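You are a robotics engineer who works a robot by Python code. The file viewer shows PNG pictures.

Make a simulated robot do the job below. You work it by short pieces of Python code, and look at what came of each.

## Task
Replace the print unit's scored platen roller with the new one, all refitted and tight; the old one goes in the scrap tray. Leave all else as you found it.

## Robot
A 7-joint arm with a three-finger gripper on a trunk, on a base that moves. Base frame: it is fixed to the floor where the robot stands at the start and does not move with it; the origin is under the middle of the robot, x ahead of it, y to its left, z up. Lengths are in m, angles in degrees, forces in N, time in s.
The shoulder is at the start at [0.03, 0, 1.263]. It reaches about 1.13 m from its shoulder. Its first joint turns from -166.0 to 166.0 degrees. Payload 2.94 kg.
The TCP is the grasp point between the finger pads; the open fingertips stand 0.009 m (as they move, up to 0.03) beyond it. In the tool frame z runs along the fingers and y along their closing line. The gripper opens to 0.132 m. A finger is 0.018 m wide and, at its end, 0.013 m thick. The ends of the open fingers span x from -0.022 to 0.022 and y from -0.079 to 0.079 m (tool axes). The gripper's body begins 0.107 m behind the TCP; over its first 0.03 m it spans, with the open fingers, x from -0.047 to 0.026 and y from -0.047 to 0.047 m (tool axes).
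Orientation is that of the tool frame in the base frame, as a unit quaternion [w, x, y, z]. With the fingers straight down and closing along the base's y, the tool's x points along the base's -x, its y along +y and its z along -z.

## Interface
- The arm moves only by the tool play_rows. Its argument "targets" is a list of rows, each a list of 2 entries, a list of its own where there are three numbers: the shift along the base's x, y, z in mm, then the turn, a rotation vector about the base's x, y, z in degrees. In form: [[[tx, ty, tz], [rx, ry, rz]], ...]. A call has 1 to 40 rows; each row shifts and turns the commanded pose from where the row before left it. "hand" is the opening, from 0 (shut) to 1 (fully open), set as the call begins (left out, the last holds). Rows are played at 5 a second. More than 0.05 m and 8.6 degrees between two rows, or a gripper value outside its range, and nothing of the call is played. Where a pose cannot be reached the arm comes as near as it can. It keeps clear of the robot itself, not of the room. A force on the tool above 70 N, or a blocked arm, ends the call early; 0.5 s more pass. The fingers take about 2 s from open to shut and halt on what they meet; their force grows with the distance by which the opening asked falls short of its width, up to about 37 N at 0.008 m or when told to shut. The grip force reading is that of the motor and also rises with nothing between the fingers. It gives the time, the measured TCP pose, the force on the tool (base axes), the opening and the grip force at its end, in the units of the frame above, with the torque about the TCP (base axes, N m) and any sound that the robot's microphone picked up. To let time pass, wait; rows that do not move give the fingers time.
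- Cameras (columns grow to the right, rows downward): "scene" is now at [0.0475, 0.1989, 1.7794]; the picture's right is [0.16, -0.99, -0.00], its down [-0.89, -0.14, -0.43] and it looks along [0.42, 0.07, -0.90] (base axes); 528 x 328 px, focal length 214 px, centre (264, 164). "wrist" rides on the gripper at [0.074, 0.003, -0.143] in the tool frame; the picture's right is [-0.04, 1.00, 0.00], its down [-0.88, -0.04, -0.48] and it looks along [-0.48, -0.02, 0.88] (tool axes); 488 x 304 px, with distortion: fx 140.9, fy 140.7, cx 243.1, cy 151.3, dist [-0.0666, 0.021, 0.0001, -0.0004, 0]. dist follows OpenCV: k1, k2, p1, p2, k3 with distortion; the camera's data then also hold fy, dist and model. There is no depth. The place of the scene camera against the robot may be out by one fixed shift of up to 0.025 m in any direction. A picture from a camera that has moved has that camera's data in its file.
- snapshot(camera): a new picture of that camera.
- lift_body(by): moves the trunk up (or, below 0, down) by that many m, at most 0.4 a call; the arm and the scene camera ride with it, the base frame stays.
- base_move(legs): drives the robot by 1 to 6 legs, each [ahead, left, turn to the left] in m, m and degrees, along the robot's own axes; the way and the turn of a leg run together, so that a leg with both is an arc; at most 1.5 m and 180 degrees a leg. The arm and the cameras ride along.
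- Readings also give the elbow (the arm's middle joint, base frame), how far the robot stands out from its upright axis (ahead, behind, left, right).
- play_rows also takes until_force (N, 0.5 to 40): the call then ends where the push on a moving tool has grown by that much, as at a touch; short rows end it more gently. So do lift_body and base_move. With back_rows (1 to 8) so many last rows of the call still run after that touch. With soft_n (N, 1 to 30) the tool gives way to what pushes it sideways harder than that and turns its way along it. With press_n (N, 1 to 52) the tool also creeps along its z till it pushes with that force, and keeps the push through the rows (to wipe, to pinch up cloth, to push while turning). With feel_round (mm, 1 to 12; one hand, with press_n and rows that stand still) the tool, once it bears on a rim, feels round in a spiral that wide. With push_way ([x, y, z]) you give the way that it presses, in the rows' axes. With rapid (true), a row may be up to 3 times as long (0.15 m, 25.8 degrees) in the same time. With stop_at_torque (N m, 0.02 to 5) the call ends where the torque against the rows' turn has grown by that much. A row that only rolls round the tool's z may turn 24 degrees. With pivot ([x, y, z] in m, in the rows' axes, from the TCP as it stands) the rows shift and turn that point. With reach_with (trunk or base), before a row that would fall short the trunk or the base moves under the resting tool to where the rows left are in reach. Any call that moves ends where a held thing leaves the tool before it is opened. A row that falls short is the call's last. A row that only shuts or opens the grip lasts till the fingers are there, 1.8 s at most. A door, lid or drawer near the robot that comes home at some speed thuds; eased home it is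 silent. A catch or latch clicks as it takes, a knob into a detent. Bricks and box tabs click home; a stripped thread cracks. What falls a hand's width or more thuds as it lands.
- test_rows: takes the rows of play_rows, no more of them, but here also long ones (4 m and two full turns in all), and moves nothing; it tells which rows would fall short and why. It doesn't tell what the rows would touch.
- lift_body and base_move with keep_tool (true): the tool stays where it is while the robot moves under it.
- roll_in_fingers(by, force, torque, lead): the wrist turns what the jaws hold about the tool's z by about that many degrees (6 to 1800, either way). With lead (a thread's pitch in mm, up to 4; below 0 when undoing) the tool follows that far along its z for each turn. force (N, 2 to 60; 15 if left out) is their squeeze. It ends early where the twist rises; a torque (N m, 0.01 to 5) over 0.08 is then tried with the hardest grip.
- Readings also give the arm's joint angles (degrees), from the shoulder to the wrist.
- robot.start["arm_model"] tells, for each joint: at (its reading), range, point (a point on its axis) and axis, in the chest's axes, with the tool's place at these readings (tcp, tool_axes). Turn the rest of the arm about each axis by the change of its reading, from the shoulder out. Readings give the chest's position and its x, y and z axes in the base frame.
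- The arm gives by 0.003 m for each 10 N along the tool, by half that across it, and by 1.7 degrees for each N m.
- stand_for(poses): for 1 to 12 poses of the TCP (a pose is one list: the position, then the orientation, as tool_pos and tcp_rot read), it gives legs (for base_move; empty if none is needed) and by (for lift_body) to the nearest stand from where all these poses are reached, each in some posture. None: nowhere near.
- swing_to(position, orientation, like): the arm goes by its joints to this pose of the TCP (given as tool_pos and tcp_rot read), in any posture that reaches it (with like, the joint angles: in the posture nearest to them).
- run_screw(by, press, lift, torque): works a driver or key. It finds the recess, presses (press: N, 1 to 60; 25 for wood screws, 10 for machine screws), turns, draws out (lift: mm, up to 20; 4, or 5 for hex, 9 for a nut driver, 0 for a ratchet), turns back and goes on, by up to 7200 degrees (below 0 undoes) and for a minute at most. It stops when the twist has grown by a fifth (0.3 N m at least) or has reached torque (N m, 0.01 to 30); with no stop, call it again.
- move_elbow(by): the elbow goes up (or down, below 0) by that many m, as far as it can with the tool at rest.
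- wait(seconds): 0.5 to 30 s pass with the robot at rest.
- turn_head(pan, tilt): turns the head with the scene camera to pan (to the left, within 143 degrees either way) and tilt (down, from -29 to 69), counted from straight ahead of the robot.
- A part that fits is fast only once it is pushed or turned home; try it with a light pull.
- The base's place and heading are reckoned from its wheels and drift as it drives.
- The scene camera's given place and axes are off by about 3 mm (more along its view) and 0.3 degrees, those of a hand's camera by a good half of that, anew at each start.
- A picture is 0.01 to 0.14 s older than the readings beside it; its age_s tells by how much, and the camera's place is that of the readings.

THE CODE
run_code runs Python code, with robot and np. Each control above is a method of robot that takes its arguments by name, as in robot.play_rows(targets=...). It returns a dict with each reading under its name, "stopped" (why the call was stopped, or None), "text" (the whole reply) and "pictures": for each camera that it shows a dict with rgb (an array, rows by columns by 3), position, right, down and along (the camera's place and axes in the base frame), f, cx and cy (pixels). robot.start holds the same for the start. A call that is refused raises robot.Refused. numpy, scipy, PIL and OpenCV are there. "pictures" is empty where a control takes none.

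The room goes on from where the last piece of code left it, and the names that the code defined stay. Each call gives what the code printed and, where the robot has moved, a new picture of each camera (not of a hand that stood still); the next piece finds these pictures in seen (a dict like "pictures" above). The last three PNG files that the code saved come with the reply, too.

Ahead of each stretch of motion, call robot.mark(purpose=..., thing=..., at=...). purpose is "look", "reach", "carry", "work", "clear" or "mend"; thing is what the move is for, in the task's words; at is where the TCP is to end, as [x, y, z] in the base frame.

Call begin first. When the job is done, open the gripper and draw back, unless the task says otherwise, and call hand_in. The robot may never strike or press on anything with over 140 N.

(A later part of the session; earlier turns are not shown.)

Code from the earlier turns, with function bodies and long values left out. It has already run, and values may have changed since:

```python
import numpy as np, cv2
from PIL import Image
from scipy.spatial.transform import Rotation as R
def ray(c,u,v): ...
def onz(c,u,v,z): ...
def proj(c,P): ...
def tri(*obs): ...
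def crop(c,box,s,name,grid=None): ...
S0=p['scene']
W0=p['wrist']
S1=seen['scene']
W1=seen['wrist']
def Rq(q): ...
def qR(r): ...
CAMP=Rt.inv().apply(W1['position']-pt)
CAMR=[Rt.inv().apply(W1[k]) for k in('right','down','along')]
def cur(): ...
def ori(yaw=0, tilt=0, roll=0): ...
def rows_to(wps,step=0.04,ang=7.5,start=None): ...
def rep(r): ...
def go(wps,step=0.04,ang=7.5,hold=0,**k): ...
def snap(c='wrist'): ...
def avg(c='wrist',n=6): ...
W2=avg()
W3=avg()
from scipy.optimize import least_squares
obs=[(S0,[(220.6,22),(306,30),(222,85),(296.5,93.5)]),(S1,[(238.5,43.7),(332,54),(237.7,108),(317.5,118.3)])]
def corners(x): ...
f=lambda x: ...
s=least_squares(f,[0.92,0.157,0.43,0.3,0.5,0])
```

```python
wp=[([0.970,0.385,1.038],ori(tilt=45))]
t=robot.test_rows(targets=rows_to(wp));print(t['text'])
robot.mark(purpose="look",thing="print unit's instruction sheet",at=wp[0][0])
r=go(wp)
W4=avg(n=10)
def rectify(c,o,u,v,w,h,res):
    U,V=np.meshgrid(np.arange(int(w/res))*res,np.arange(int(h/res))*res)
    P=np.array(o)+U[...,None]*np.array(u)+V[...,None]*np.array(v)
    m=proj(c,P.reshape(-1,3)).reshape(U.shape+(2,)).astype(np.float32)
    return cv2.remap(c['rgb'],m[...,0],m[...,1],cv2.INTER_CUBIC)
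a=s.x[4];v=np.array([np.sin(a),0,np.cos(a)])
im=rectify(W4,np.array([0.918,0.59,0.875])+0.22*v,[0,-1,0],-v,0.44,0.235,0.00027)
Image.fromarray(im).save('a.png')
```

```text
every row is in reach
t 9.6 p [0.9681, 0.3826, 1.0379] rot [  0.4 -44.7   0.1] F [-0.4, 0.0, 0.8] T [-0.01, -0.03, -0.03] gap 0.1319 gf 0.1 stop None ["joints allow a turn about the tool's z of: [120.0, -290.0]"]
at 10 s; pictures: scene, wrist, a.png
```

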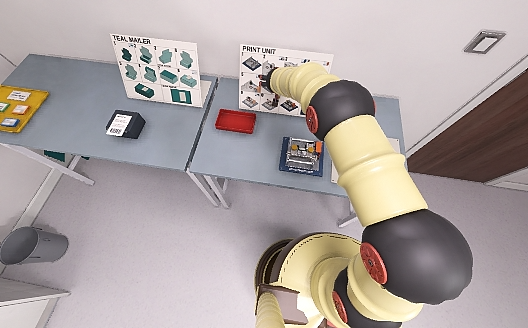

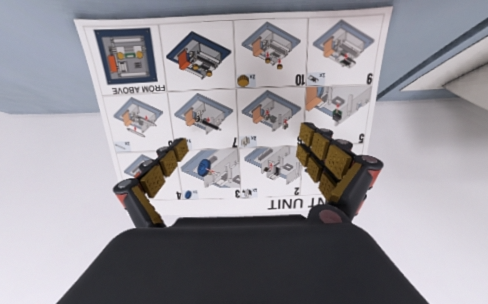

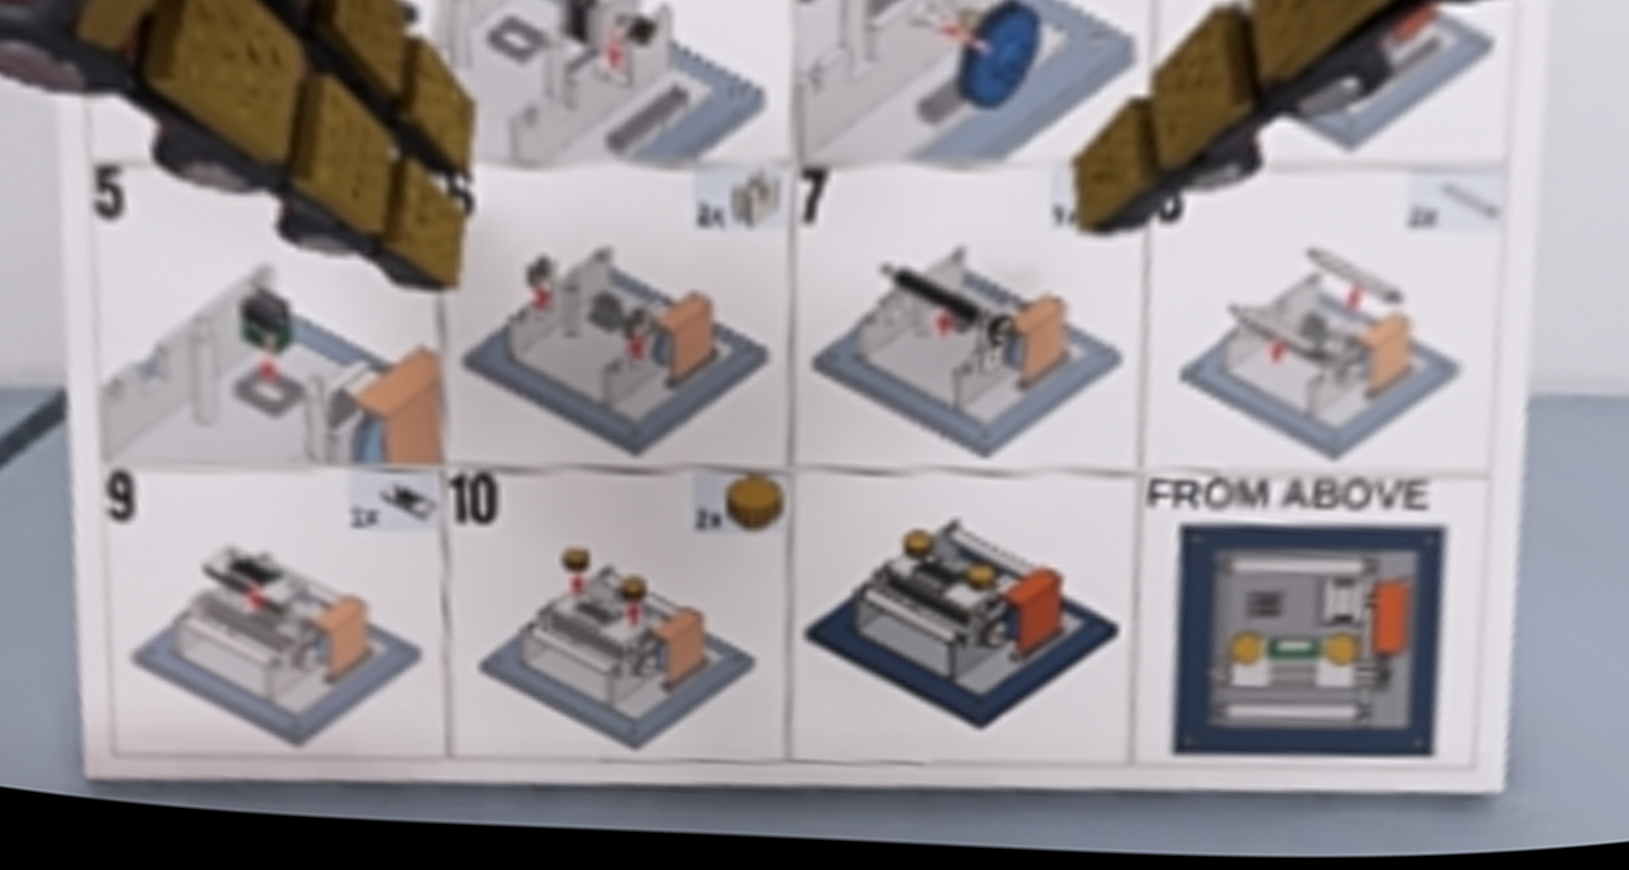

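```python
W4=avg(n=20)
im=rectify(W4,np.array([0.918,0.565,0.875])+0.095*v,[0,-1,0],-v,0.29,0.085,0.00018)
im2=rectify(W4,np.array([0.918,0.565,0.875])+0.178*v,[0,-1,0],-v,0.29,0.085,0.00018)
def sharp(im,s=3,k=1.0):
    f=im.astype(np.float32);return np.clip(f+k*(f-cv2.GaussianBlur(f,(0,0),s)),0,255).astype(np.uint8)
Image.fromarray(sharp(np.vstack([im2,im]),6,1.0)).save('a.png')
```

```text
at 10 s; pictures: a.png
```

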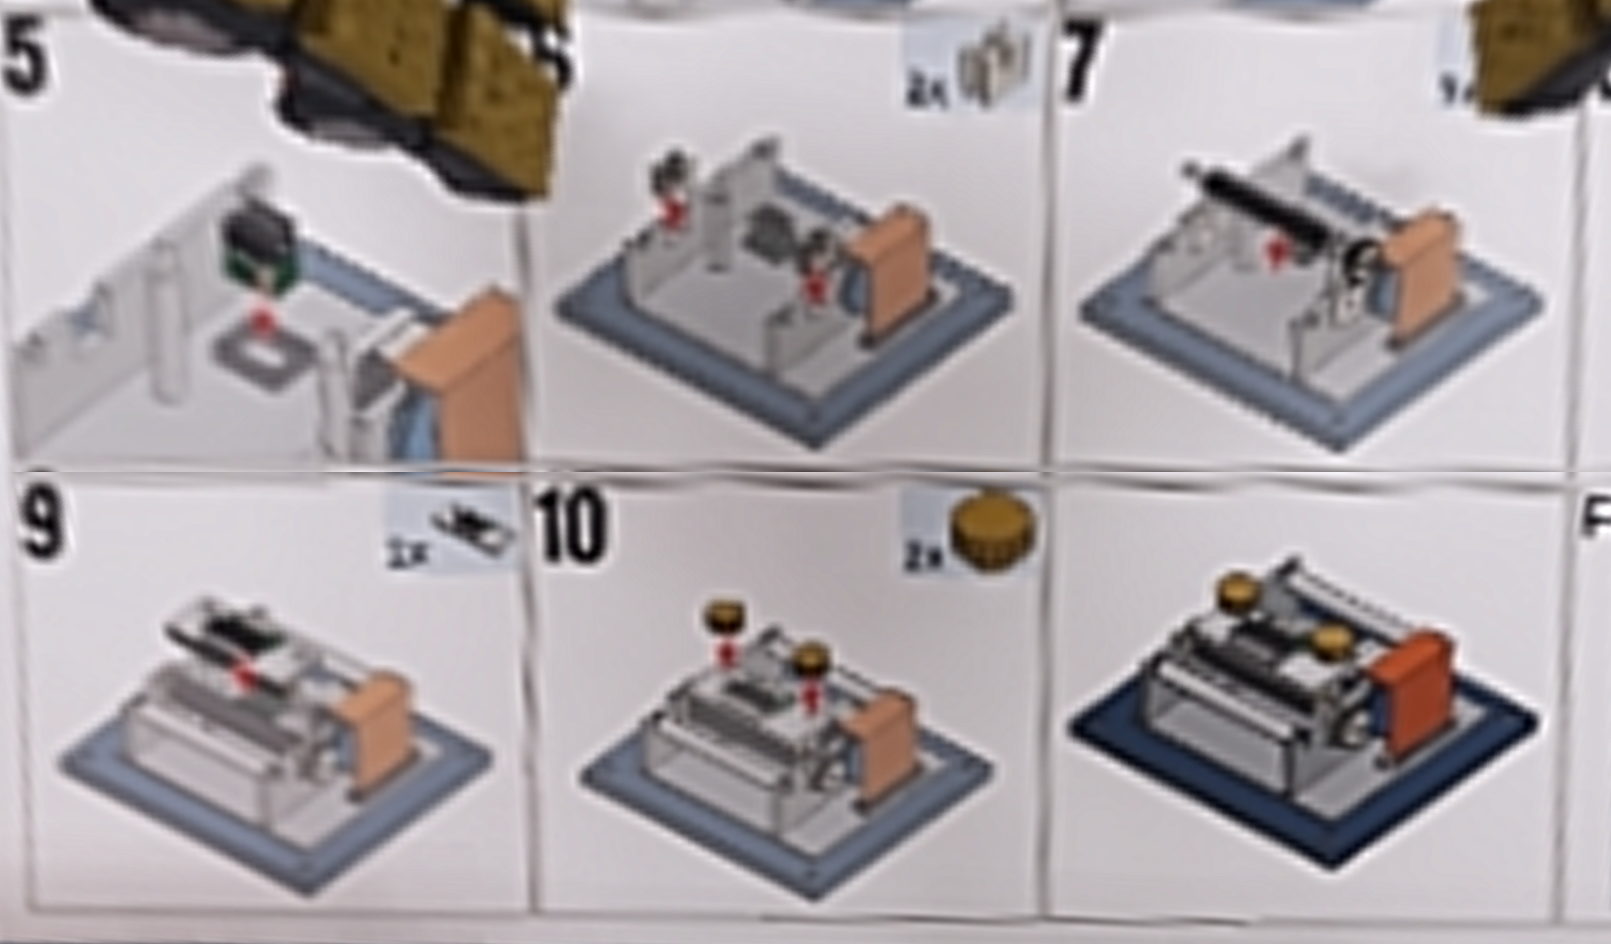

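```python
def toolcam():
    return dict(position=CAMP,right=CAMR[0],down=CAMR[1],along=CAMR[2],f=W3['f'],fy=W3['fy'],cx=W3['cx'],cy=W3['cy'],dist=W3['dist'])
TC=toolcam()
def ony(c,u,v,y):
    o,d=ray(c,u,v);return o+d*(y-o[1])/d[1]
for uv in [(185,137.5),(188,151),(173,146),(180,161)]: print(ony(TC,*uv,-0.066).round(4))
for uv in [(301,122),(298.5,135),(298,143.5),(295.5,155.5),(314,129)]: print(ony(TC,*uv,0.066).round(4))
print('plate FR',tri((W3,207.8,86.5),(W2,392,79.3)))
print('plate FL',tri((W3,280,84),(W2,476.5,73.5)))
print('nutR',tri((W3,215.6,113),(W2,402.5,104.5)))
print('nutL',tri((W3,273.3,110.7),(W2,466,101.5)))
print('base screw FR',tri((W3,178.8,55),(W2,334.3,47.5)))
print('base screw FL',tri((W3,294.5,50),(W2,461.5,38.7)))
print('orange',tri((W3,199.3,110.2),(W2,376,102.5)),tri((W3,182.5,111),(W2,359,102.5)))
print('conn',tri((W3,254.5,109.3),(W2,431,102.3)))
print('pcb',tri((W3,259.3,102.7),(W2,436.5,96)))
def top(c,z,x0=0.60,x1=0.78,y0=0.15,y1=0.32,res=0.00022,grid=0.01):
    im=rectify(c,[x1,y1,z],[0,-1,0],[-1,0,0],y1-y0,x1-x0,res)
    im=Image.fromarray(im)
    from PIL import ImageDraw
    d=ImageDraw.Draw(im)
    for x in np.arange(np.ceil(x0/grid)*grid,x1,grid):
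        Y=(x1-x)/res;d.line([0,Y,8,Y],fill=(255,0,0));d.text((10,Y-5),'%.3f'%x,fill=(255,0,0))
        for y in np.arange(np.ceil(y0/grid)*grid,y1,grid):
            X=(y1-y)/res;d.line([X-2,Y,X+2,Y],fill=(255,0,0));d.line([X,Y-2,X,Y+2],fill=(255,0,0))
    for y in np.arange(np.ceil(y0/grid)*grid,y1,grid):
        X=(y1-y)/res;d.line([X,0,X,8],fill=(255,0,0));d.text((X-12,10),'%.3f'%y,fill=(255,0,0))
    return np.array(im)
Image.fromarray(np.hstack([top(W3,0.934),top(W2,0.934)])).save('a.png')
```

```text
[ 0.0148 -0.066   0.0037]
[-0.0021 -0.066   0.0026]
[ 0.0183 -0.066  -0.0253]
[-0.0012 -0.066  -0.021 ]
[0.0251 0.066  0.0115]
[0.0086 0.066  0.0131]
[-0.0015  0.066   0.0108]
[-0.0195  0.066   0.0127]
[ 0.0281  0.066  -0.0207]
plate FR (array([0.6622, 0.1975, 0.9287]), [0.0007, 0.0007])
plate FL (array([0.6633, 0.2888, 0.9301]), [0.0004, 0.0004])
nutR (array([0.6916, 0.207 , 0.947 ]), [0.0014, 0.0014])
nutL (array([0.6923, 0.2788, 0.9466]), [0.0009, 0.0009])
base screw FR (array([0.618 , 0.1453, 0.8701]), [0.0007, 0.0007])
base screw FL (array([0.6199, 0.3212, 0.8705]), [0.0005, 0.0005])
orange (array([0.69  , 0.183 , 0.9346]), [0.0011, 0.0011]) (array([0.6898, 0.1597, 0.9339]), [0.0013, 0.0013])
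conn (array([0.6924, 0.2563, 0.9351]), [0.0007, 0.0007])
pcb (array([0.6851, 0.2629, 0.9312]), [0.0005, 0.0005])
at 10 s; pictures: a.png
```

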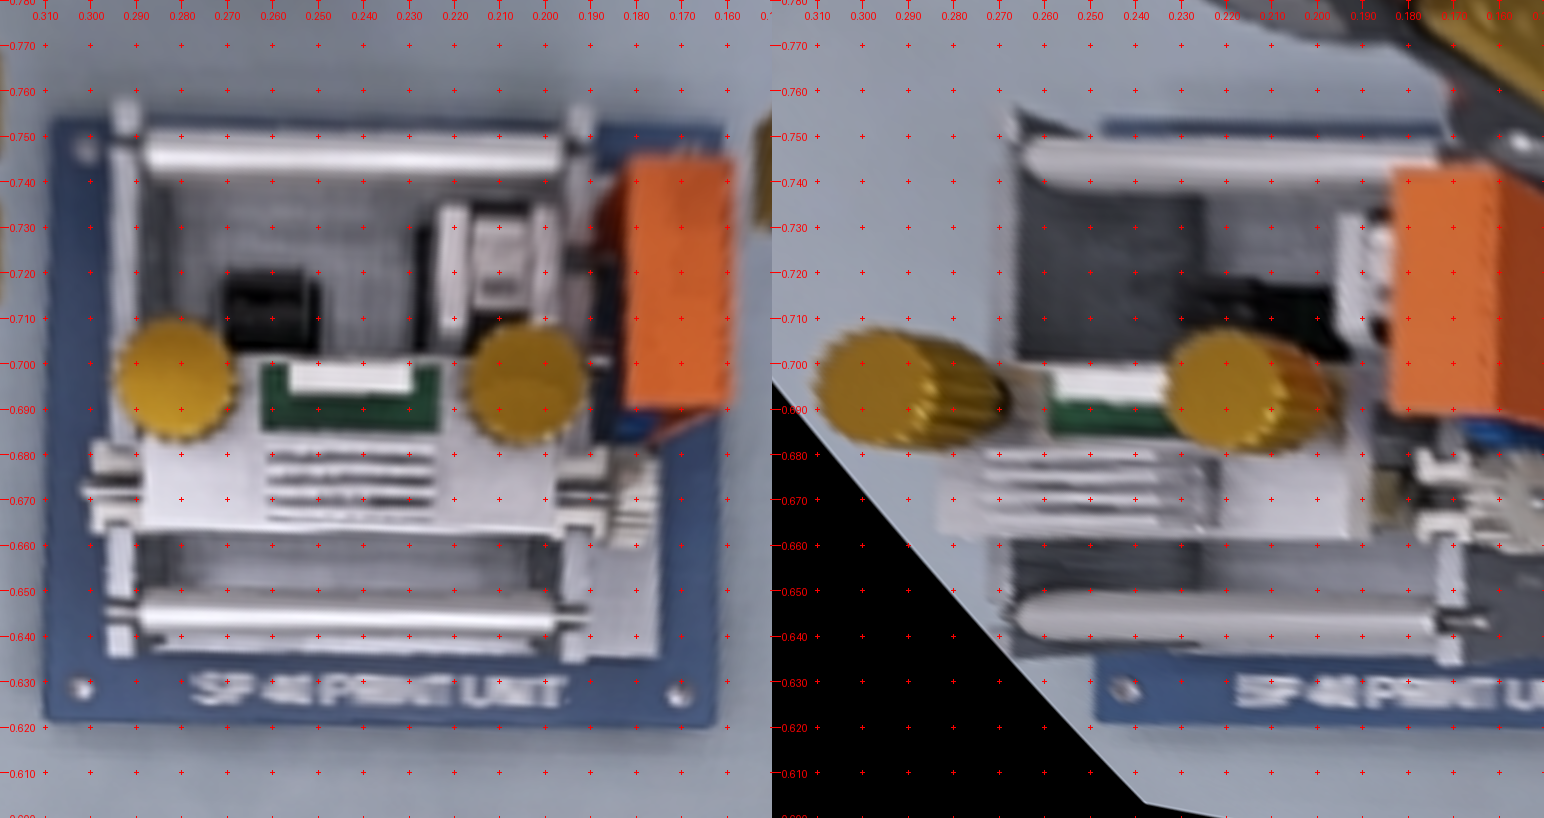

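```python
wp=[([0.78,0.31,1.03],ori(yaw=-55,tilt=12)),([0.692,0.279,0.995],ori(yaw=-90))]
print(robot.test_rows(targets=rows_to(wp))['text'])
robot.mark(purpose="reach",thing="left thumb nut",at=[0.692,0.279,0.967])
r=go(wp,hand=0.28)
W5=avg(n=10)
crop(W5,(170,70,330,230),8,'a.png',10)
```

```text
every row is in reach
t 12.9 p [0.6899, 0.28, 0.9949] rot [ -0.3   0.  -90.2] F [-0.3, -0.3, -0.2] T [0.04, 0.0, -0.02] gap 0.0364 gf 0.1 stop None ["joints allow a turn about the tool's z of: [60.0, -280.0]"]
at 13 s; pictures: scene, wrist, a.png
```

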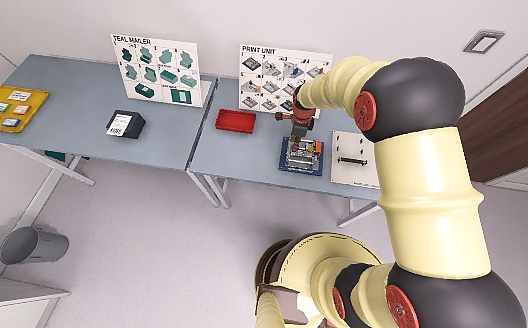

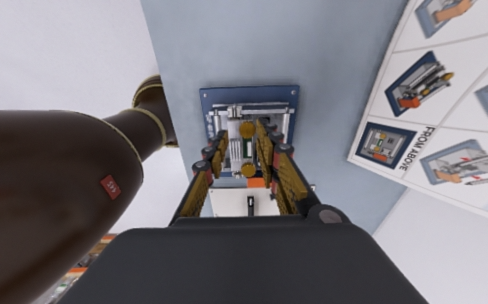

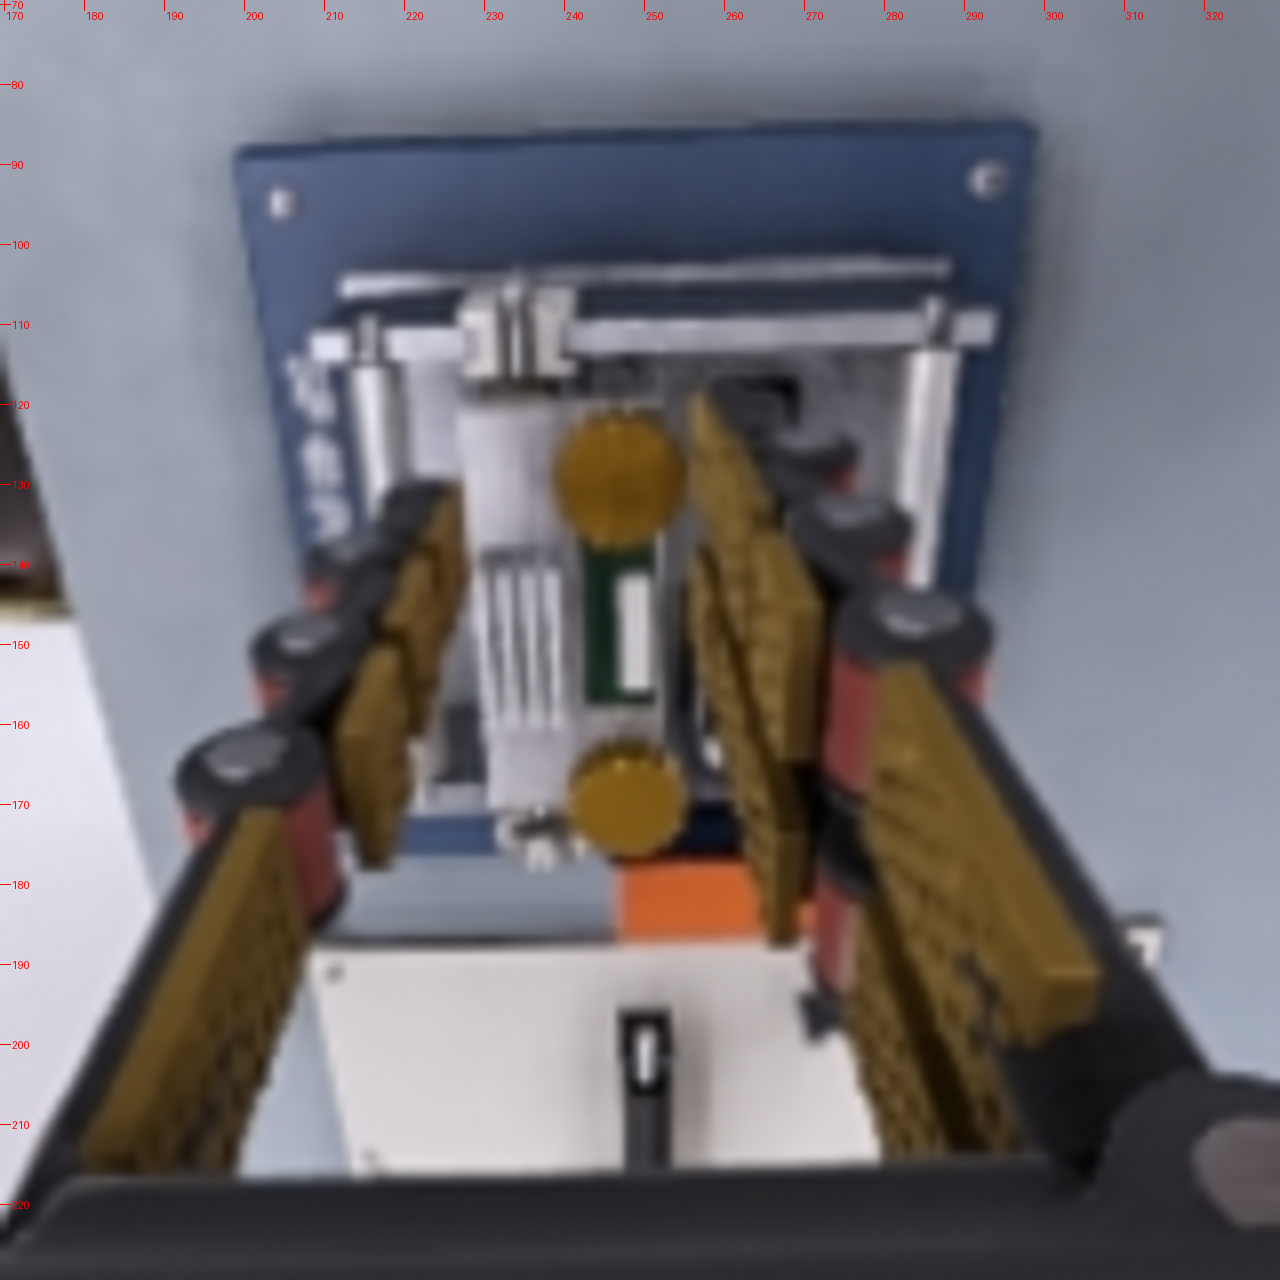

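```python
def trio(z,cs,name,**k):
    Image.fromarray(np.hstack([top(c,z,**k) for c in cs])).save(name)
kw=dict(x0=0.655,x1=0.715,y0=0.19,y1=0.30,res=0.00013)
Image.fromarray(np.vstack([np.hstack([top(c,z,**kw) for z in (0.947,0.930)]) for c in (W2,W3,W5)])).save('a.png')
```

```text
at 13 s; pictures: a.png
```

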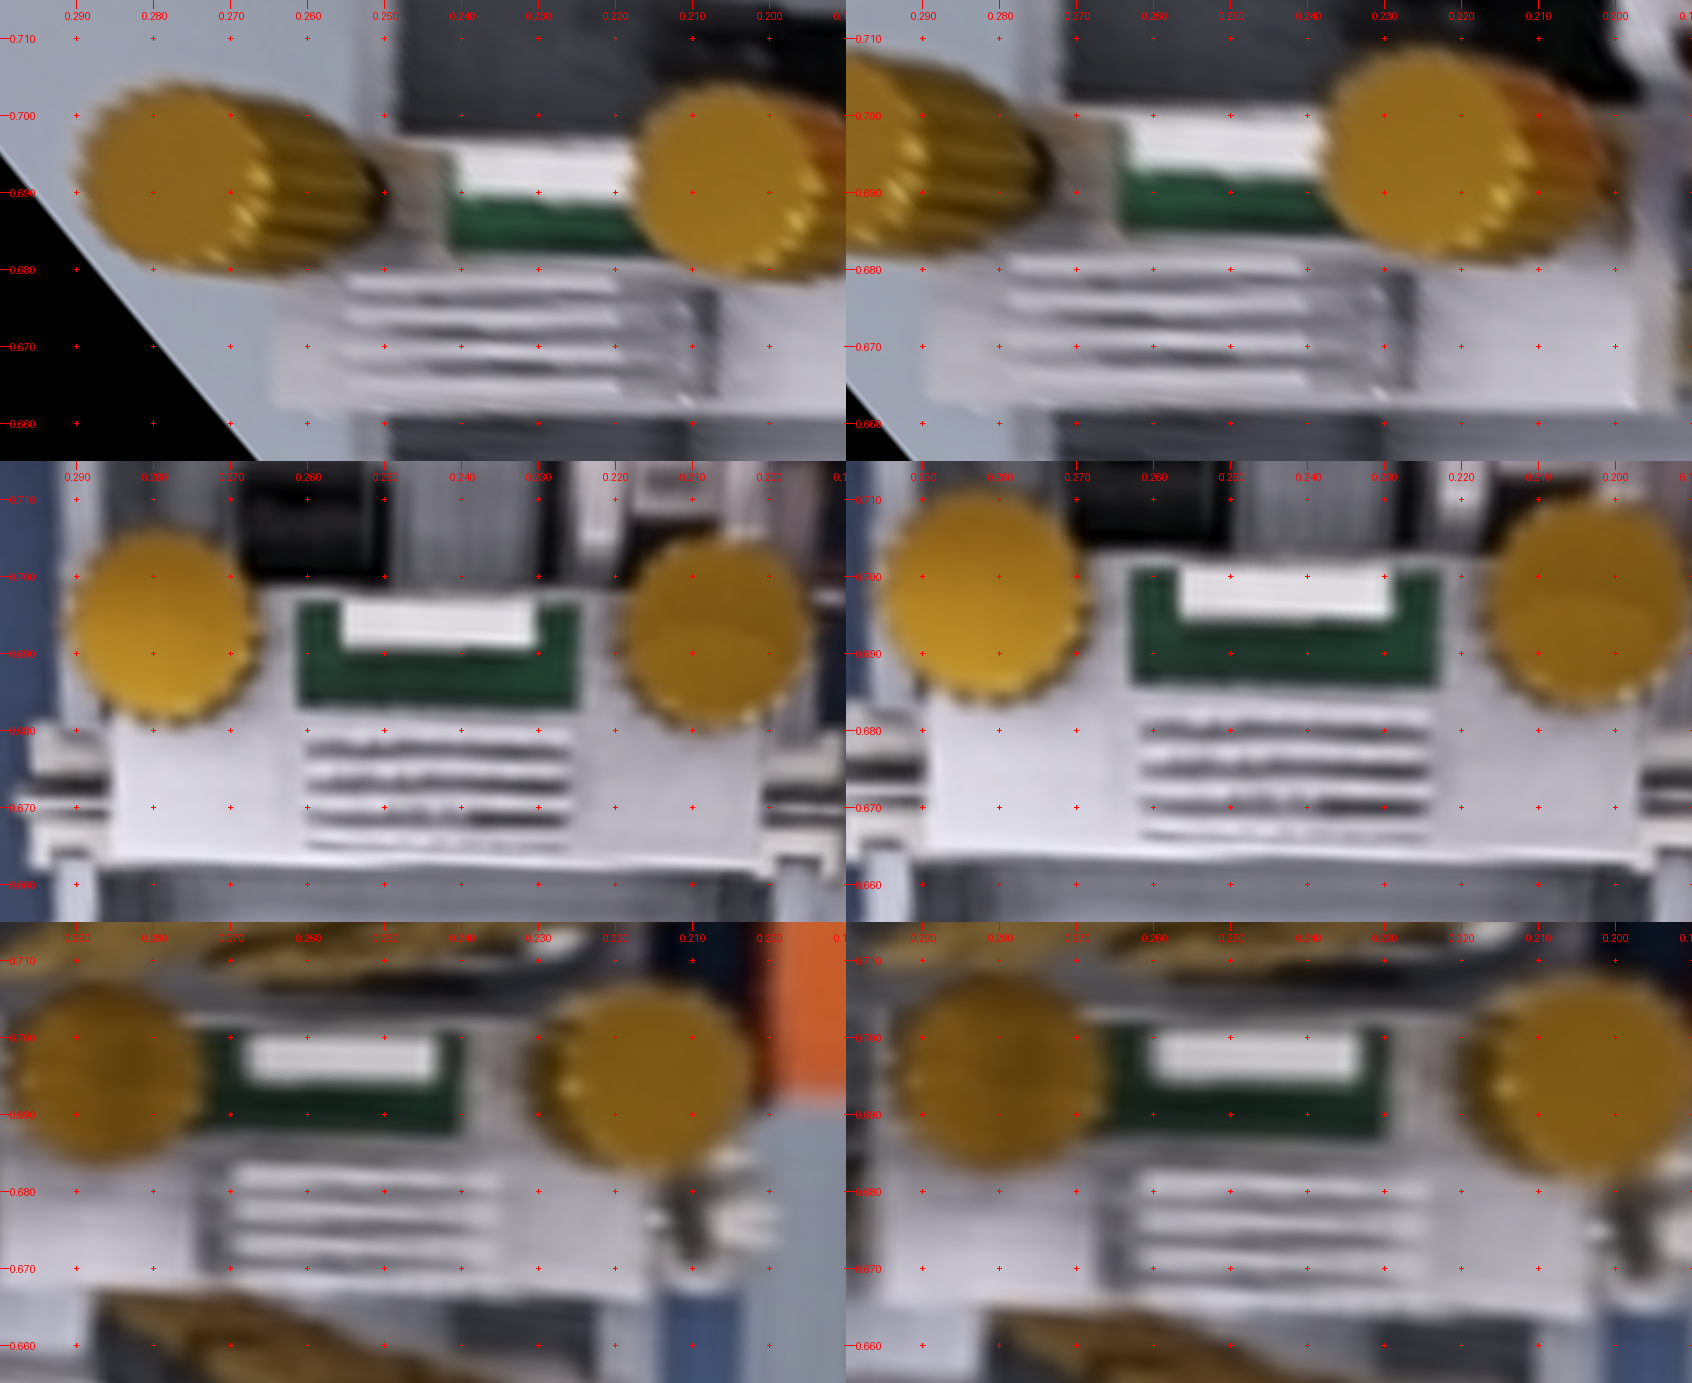

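```python
kw=dict(x0=0.595,x1=0.82,y0=0.12,y1=0.345,res=0.0004)
Image.fromarray(np.hstack([top(c,0.871,**kw) for c in (W2,W3,W5)])).save('a.png')
crop(W3,(160,125,200,175),16,'b1.png',5);crop(W3,(288,115,328,165),16,'b2.png',5)
Image.fromarray(np.hstack([np.array(Image.open('b1.png')),np.array(Image.open('b2.png'))])).save('b.png')
import os;os.remove('b1.png');os.remove('b2.png')
crop(W5,(205,110,285,195),14,'c.png',5)
```

```text
at 13 s; pictures: a.png, b.png, c.png
```

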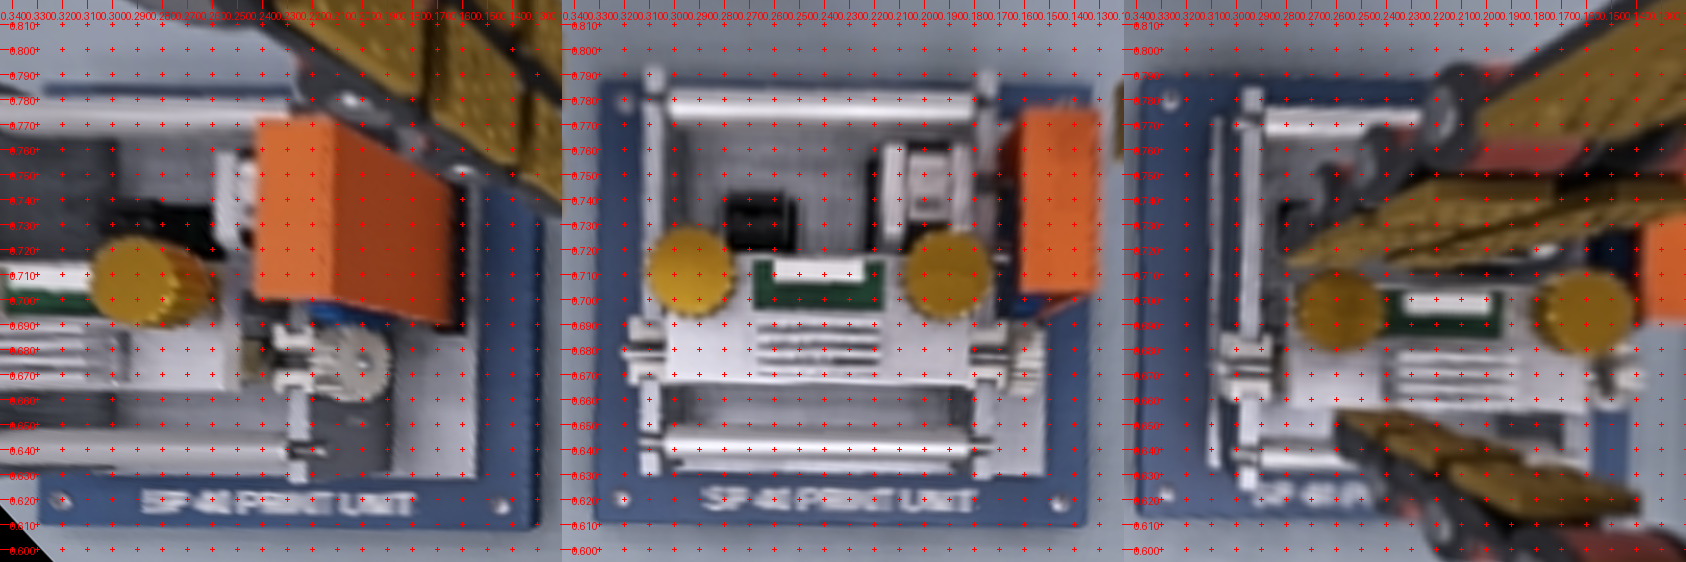

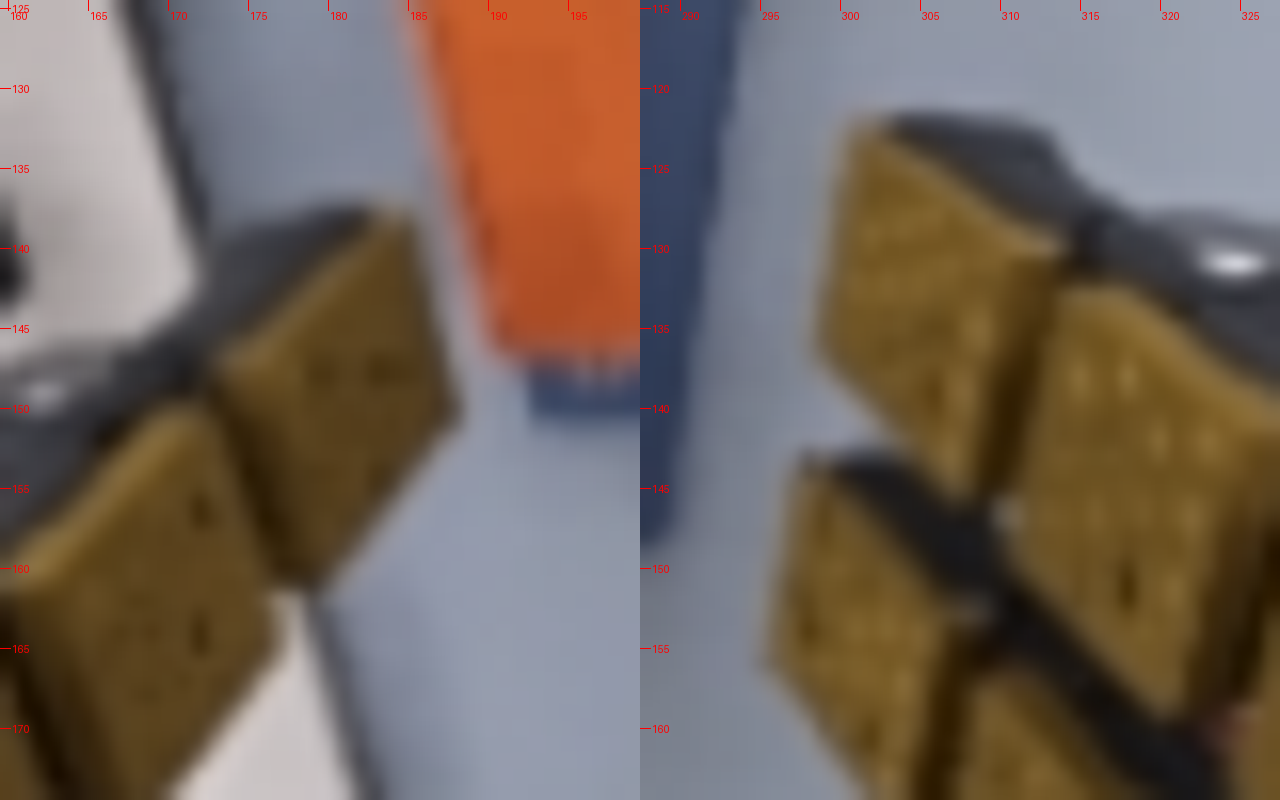

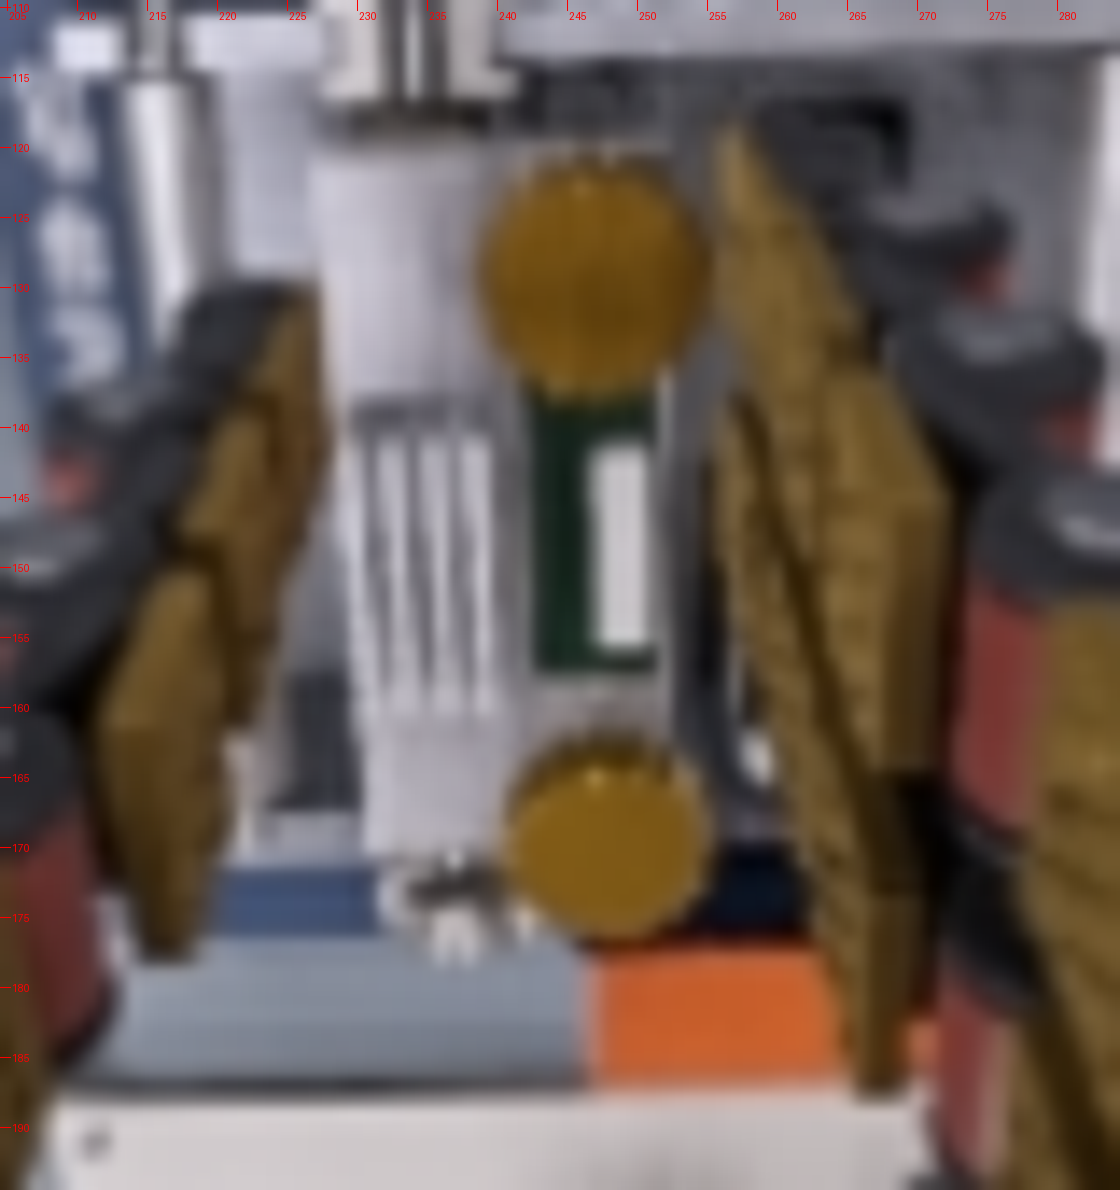

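```python
def rp(c,X,Y,row):
    z=0.947 if X<846 else 0.930
    X=X%846 if X>=846 else X
    return tuple(proj(c,[0.715-(Y-461*row)*0.00013,0.30-X*0.00013,z])[0])
VIEWS={'0':W0,'1':W1,'2':W2,'3':W3,'5':W5}
OBS={
'nutL':[('2',rp(W2,174,177,0)),('3',rp(W3,162,622,1)),('5',(246.7,130.2))],
'nutR':[('2',rp(W2,1422,154,0)),('3',rp(W3,714,628,1)),('5',(247.8,169.9))],
'fin2L':[('2',rp(W2,347,317,0)),('3',rp(W3,306,768,1)),('5',rp(W5,235,1205,2))],
'fin2R':[('2',rp(W2,618,317,0)),('3',rp(W3,570,770,1)),('5',rp(W5,503,1210,2))],
'plFL':[('2',rp(W2,925,405,0)),('3',rp(W3,927,856,1)),('5',rp(W5,885,1308,2))],
'plFR':[('2',rp(W2,1637,408,0)),('3',rp(W3,1640,864,1)),('5',rp(W5,1590,1315,2))],
'conFL':[('2',rp(W2,1128,170,0)),('3',rp(W3,1180,614,1)),('5',rp(W5,1165,1081,2))],
'conFR':[('3',rp(W3,1393,618,1)),('5',rp(W5,1362,1083,2))],
'pcbFL':[('2',rp(W2,1120,232,0)),('3',rp(W3,1131,684,1))],
'pcbFR':[('3',rp(W3,1441,687,1)),('5',rp(W5,1390,1140,2))],
'sFL':[('2',(461.5,38.7)),('3',(294.5,50)),('5',(204.8,94.7)),('1',(452.5,116.3))],
'sFR':[('2',(334.3,47.5)),('3',(178.8,55)),('1',(376.2,119)),('0',(396.3,167.7))],
'sBL':[('3',(284.3,144.5)),('5',(293,91.8))],
'orFL':[('2',(376,102.5)),('3',(199.3,110.2)),('5',(246.7,177.2)),('1',(403,157.5))],
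'orFR':[('2',(359,102.5)),('3',(182.5,111)),('5',(246.6,187))],
'matBL':[('2',(280.5,174.5)),('5',(316.5,187.0))][:1],
'matFL':[('2',(296.5,30.3)),('5',(211.2,191)),('1',(354.5,110))],
}
OBS={k:v for k,v in OBS.items() if len(v)>1}
FING=[((0.009,-0.066,0),(185.3,137.5)),((-0.009,-0.066,0),(188.3,150.8)),((0.022,0.066,0),(300.3,122.3)),((0.004,0.066,0),(298,136.5)),((-0.004,0.066,0),(297.2,143)),((-0.022,0.066,0),(295,156)),
      ((0.009,-0.0182,1),(227.2,129.7)),((-0.009,-0.0182,1),(228.4,142)),((0.022,0.0182,1),(255.6,118.3)),((-0.004,0.0182,1),(255.6,137.8))]
M0=np.stack(CAMR,1)
def toolpose(c):
    Rb=R.from_matrix(np.stack([c['right'],c['down'],c['along']],1)@np.linalg.inv(M0))
    return np.array(c['position'])-Rb.apply(CAMP),Rb
def fix(c,x,dp=None):
    pt,Rb=toolpose(c);dR=R.from_rotvec(x[3:6]);o=dict(c)
    if dp is not None: pt=pt+dp[:3];Rb=R.from_rotvec(dp[3:])*Rb
    o['position']=pt+Rb.apply(CAMP+x[:3])
    for k,a in zip(('right','down','along'),CAMR): o[k]=Rb.apply(dR.apply(a))
    o['f']=c['f']*(1+x[6]);o['fy']=c['fy']*(1+x[6]);o['tp']=pt;o['tR']=Rb
    return o
def BA(VIEWS,OBS,FING,wf=1.0,sp=0.0005,sr=0.1,show=True):
    names=list(OBS);vk=list(VIEWS)
    P0=np.array([tri(*[(VIEWS[k],*uv) for k,uv in OBS[n]])[0] for n in names])
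    def res(x):
        cx=x[:7];zt=x[7:9];dps=x[9:9+6*len(vk)].reshape(-1,6);P=x[9+6*len(vk):].reshape(-1,3)
        cs={k:fix(VIEWS[k],cx,dps[i]) for i,k in enumerate(vk)}
        o=[(proj(cs[k],P[i])[0]-uv)/0.4 for i,n in enumerate(names) for k,uv in OBS[n]]
        tc=fix(TC,cx)
        o+=[wf*(proj(tc,[p[0],p[1],zt[p[2]]])[0]-uv)/0.5 for p,uv in FING]
        o+=[cx[:3]/0.0025,cx[3:6]/np.radians(0.35),[cx[6]/0.004]]
        for i,k in enumerate(vk):
            m=5 if k=='0' else 1
            o+=[dps[i,:3]/sp/m,dps[i,3:]/np.radians(sr)/m]
        return np.concatenate(o)
    s=least_squares(res,np.concatenate([np.zeros(7),[0.009,0.028],np.zeros(6*len(vk)),P0.ravel()]),x_scale=1e-3,loss='soft_l1')
    x=s.x;P=dict(zip(names,x[9+6*len(vk):].reshape(-1,3)))
    if show:
        print('cam',(x[:3]*1000).round(1),np.degrees(x[3:6]).round(2),x[6].round(4),'tipz',x[7:9].round(4),'cost',s.cost)
        for i,k in enumerate(vk): d=x[9+6*i:15+6*i];print(k,(d[:3]*1000).round(1),np.degrees(d[3:]).round(2))
        for n in names: print(n,P[n].round(4))
        no=sum(len(v) for v in OBS.values())
        print('rms',np.sqrt(np.mean(s.fun[:2*no]**2))*0.4,'fing',(s.fun[2*no:2*no+2*len(FING)]*0.5/max(wf,1e-9)).round(1))
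    return x[:7],P
CX,PP=BA(VIEWS,OBS,FING)
_=BA(VIEWS,OBS,FING,wf=0.01)
```

```text
cam [-3.5  1.6 -0.1] [-0.22 -0.24  0.03] -0.0011 tipz [0.008  0.0287] cost 12.687735421501177
0 [-0.3 -0.1 -0.4] [-0.16  0.09  0.07]
1 [-0.1  0.2  0.1] [0.02 0.   0.01]
2 [ 0.7 -0.2  0. ] [ 0.   -0.02 -0.01]
3 [-0.5  0.  -0.2] [ 0.    0.01 -0.03]
5 [ 0.1 -0.   0.1] [-0.    0.    0.02]
nutL [0.6974 0.2812 0.9474]
nutR [0.6968 0.2098 0.9465]
fin2L [0.6794 0.2631 0.9439]
fin2R [0.6793 0.2277 0.9432]
plFL [0.6674 0.2913 0.9318]
plFR [0.6665 0.1992 0.9309]
conFL [0.697  0.2579 0.9373]
conFR [0.6967 0.2318 0.9365]
pcbFL [0.6896 0.2651 0.9323]
pcbFR [0.6891 0.2251 0.9311]
sFL [0.6247 0.3239 0.8716]
sFR [0.6226 0.1481 0.8703]
sBL [0.7829 0.3222 0.8711]
orFL [0.6945 0.1855 0.9349]
orFR [0.6939 0.1621 0.9346]
matFL [0.5998 0.088  0.8675]
rms 0.18268333455246674 fing [-0.3 -0.   0.2  0.1 -0.2 -0.4 -0.1  0.4 -0.2  0.1 -0.   0.   0.1 -0.2
  0.2  0.2  0.1  0.1  0.1 -0.1]
cam [-3.1  1.7 -0.1] [-0.2  -0.25  0.06] -0.0011 tipz [0.0084 0.0297] cost 11.345681090511395
0 [-0.3 -0.1 -0.4] [-0.16  0.1   0.09]
1 [-0.2  0.2  0.1] [0.02 0.   0.01]
2 [ 0.8 -0.2 -0. ] [-0.   -0.02 -0.01]
3 [-0.3  0.1 -0.2] [ 0.01  0.   -0.03]
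5 [-0.  -0.1  0.2] [-0.    0.01  0.02]
nutL [0.6973 0.2814 0.9471]
nutR [0.6967 0.2099 0.9463]
fin2L [0.6792 0.2633 0.9436]
fin2R [0.6791 0.2278 0.943 ]
plFL [0.6673 0.2915 0.9314]
plFR [0.6664 0.1993 0.9307]
conFL [0.6968 0.258  0.937 ]
conFR [0.6966 0.2319 0.9361]
pcbFL [0.6895 0.2653 0.9321]
pcbFR [0.689  0.2252 0.9308]
sFL [0.6246 0.3242 0.8712]
sFR [0.6224 0.1482 0.8701]
sBL [0.783  0.3224 0.8707]
orFL [0.6943 0.1856 0.9347]
orFR [0.6937 0.1622 0.9345]
matFL [0.5996 0.0881 0.8673]
rms 0.1824352495384255 fing [-0.1  0.1  0.3  0.3 -0.4 -0.1 -0.3  0.6 -0.4  0.2 -0.2  0.1  0.2 -0.1
  0.2  0.2 -0.   0.2  0.  -0.1]
at 13 s; pictures: none, as the robot has not moved
```

```python
def F(c): return fix(c,CX)
def clear(nut,yaw,gap,rect=(0.6693,0.6850,0.2273,0.2637)):
    Q=ori(yaw=yaw);pts=[]
    for x0,x1,sg in((-0.009,0.009,-1),(0.004,0.022,1),(-0.022,-0.004,1)):
        for x in np.linspace(x0,x1,19):
            for y in np.linspace(gap/2,gap/2+0.014,15): pts.append([x,sg*y,0])
    P=Q.apply(pts)[:,:2]+nut[:2]
    dx=np.maximum(rect[0]-P[:,0],P[:,0]-rect[1]);dy=np.maximum(rect[2]-P[:,1],P[:,1]-rect[3])
    d=np.where((dx>0)&(dy>0),np.hypot(dx,dy),np.maximum(dx,dy))
    return d.min()
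NL=np.array([0.6973,0.2814,0.947]);NR=np.array([0.6967,0.2098,0.9465])
for n in (NL,NR):
    print([(y,round(min(clear(n,y,g) for g in(0.024,0.031))*1000,1)) for y in range(-180,185,5) if min(clear(n,y,g) for g in(0.024,0.031))>0])
```

```text
[(-145, np.float64(1.2)), (-140, np.float64(3.2)), (-135, np.float64(5.2)), (-130, np.float64(7.4)), (-125, np.float64(9.5)), (-120, np.float64(11.7)), (-115, np.float64(13.9)), (-110, np.float64(13.3)), (-105, np.float64(12.1)), (-100, np.float64(10.9)), (-95, np.float64(9.8)), (-90, np.float64(8.7)), (-85, np.float64(6.2)), (-80, np.float64(3.7)), (-75, np.float64(1.4)), (-5, np.float64(0.8)), (0, np.float64(3.3)), (5, np.float64(4.8)), (10, np.float64(6.2)), (15, np.float64(7.5)), (20, np.float64(8.6)), (25, np.float64(9.7)), (30, np.float64(10.9)), (35, np.float64(12.1)), (40, np.float64(12.8)), (45, np.float64(10.6)), (50, np.float64(8.6)), (55, np.float64(6.6)), (60, np.float64(4.6)), (65, np.float64(2.8)), (70, np.float64(1.1))]
[(-180, np.float64(2.7)), (-175, np.float64(0.2)), (-105, np.float64(1.2)), (-100, np.float64(3.5)), (-95, np.float64(6.1)), (-90, np.float64(8.5)), (-85, np.float64(9.6)), (-80, np.float64(10.7)), (-75, np.float64(11.9)), (-70, np.float64(13.1)), (-65, np.float64(13.3)), (-60, np.float64(11.1)), (-55, np.float64(8.9)), (-50, np.float64(6.8)), (-45, np.float64(4.6)), (-40, np.float64(2.6)), (-35, np.float64(0.6)), (110, np.float64(0.9)), (115, np.float64(2.6)), (120, np.float64(4.4)), (125, np.float64(6.4)), (130, np.float64(8.4)), (135, np.float64(10.4)), (140, np.float64(12.6)), (145, np.float64(11.5)), (150, np.float64(10.2)), (155, np.float64(9.1)), (160, np.float64(8.0)), (165, np.float64(6.8)), (170, np.float64(5.6)), (175, np.float64(4.2)), (180, np.float64(2.7))]
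at 13 s; pictures: none, as the robot has not moved
```

```python
TIP=0.029
def H(g): return float(np.clip(g/0.1319,0,1))
r=go([([NL[0],NL[1],0.982],ori(yaw=-140))],ang=15 if False else 8,hold=1)
W6=F(avg())
def over(c,pts,box,s,name,circ=None):
    from PIL import ImageDraw
    crop(c,box,s,name,10);im=Image.open(name);d=ImageDraw.Draw(im)
    for P in pts:
        uv=proj(c,P);xy=[((u-box[0]+.5)*s,(v-box[1]+.5)*s) for u,v in uv]
        if len(xy)==1: d.ellipse([xy[0][0]-2,xy[0][1]-2,xy[0][0]+2,xy[0][1]+2],fill=(0,255,0))
        else: d.line(xy,fill=(0,255,0))
    im.save(name)
def circ(P,rad): 
    a=np.linspace(0,2*np.pi,40);return np.array(P)+rad*np.stack([np.cos(a),np.sin(a),0*a],1)
over(W6,[circ(NL,0.0125),circ(NR,0.0125)]+[P for P in PP.values()],(195,95,305,195),11,'a.png')
```

```text
t 14.8 p [0.7003, 0.2806, 0.9832] rot [   0.    -0.3 -140.2] F [0.6, 0.3, -0.6] T [0.03, -0.05, -0.03] gap 0.0364 gf 0.0 stop None ["joints allow a turn about the tool's z of: [10.0, -320.0]"]
at 15 s; pictures: scene, wrist, a.png
```

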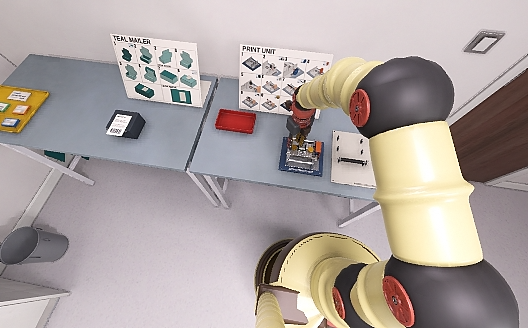

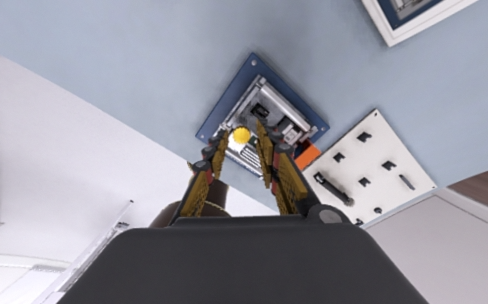

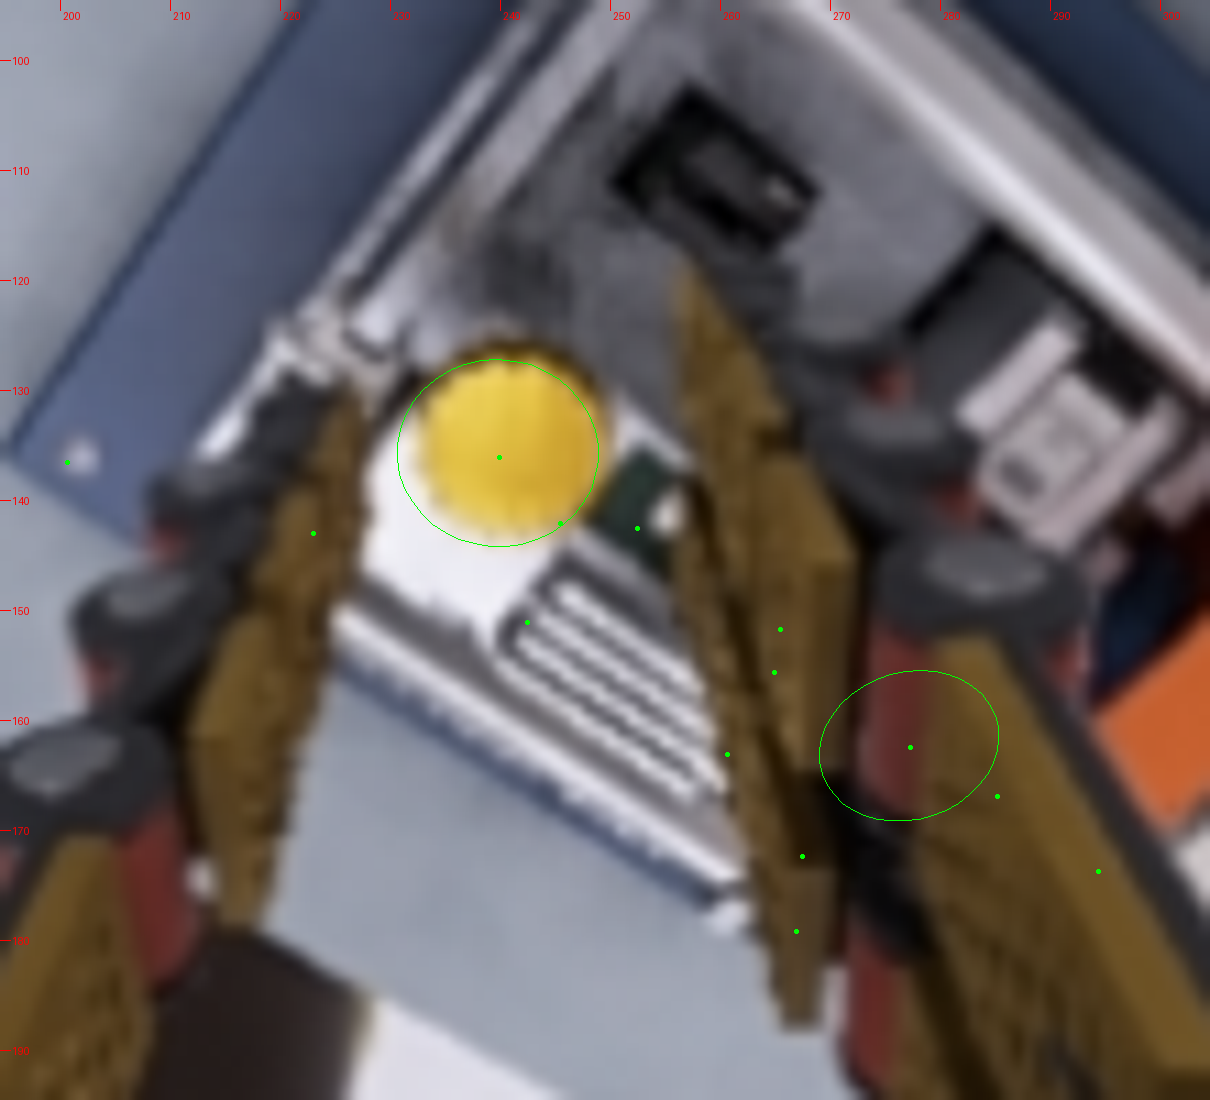

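```python
P=onz(W6,241.1,135.4,0.947);print(P,P-cur()[0])
d=P-cur()[0]
r=go([([P[0],P[1],0.977],ori(yaw=-140)),([P[0],P[1],0.9685],None,0.005)],until_force=4,hold=0)
W7=F(avg())
p_,q_=cur()
over(W7,[circ(NL,0.012),circ([p_[0],p_[1],0.947],0.012)]+[P for P in PP.values()],(205,105,285,185),13,'a.png')
```

```text
[0.69907449 0.28042743 0.947     ] [-0.00122551 -0.00017257 -0.0362    ]
t 16.1 p [0.698, 0.2817, 0.967] rot [-1.000e-01  1.000e-01 -1.396e+02] F [0.5, 0.2, -0.4] T [0.01, 0.0, 0.04] gap 0.0364 gf 0.0 stop None ["joints allow a turn about the tool's z of: [10.0, -320.0]"]
at 16 s; pictures: scene, wrist, a.png
```

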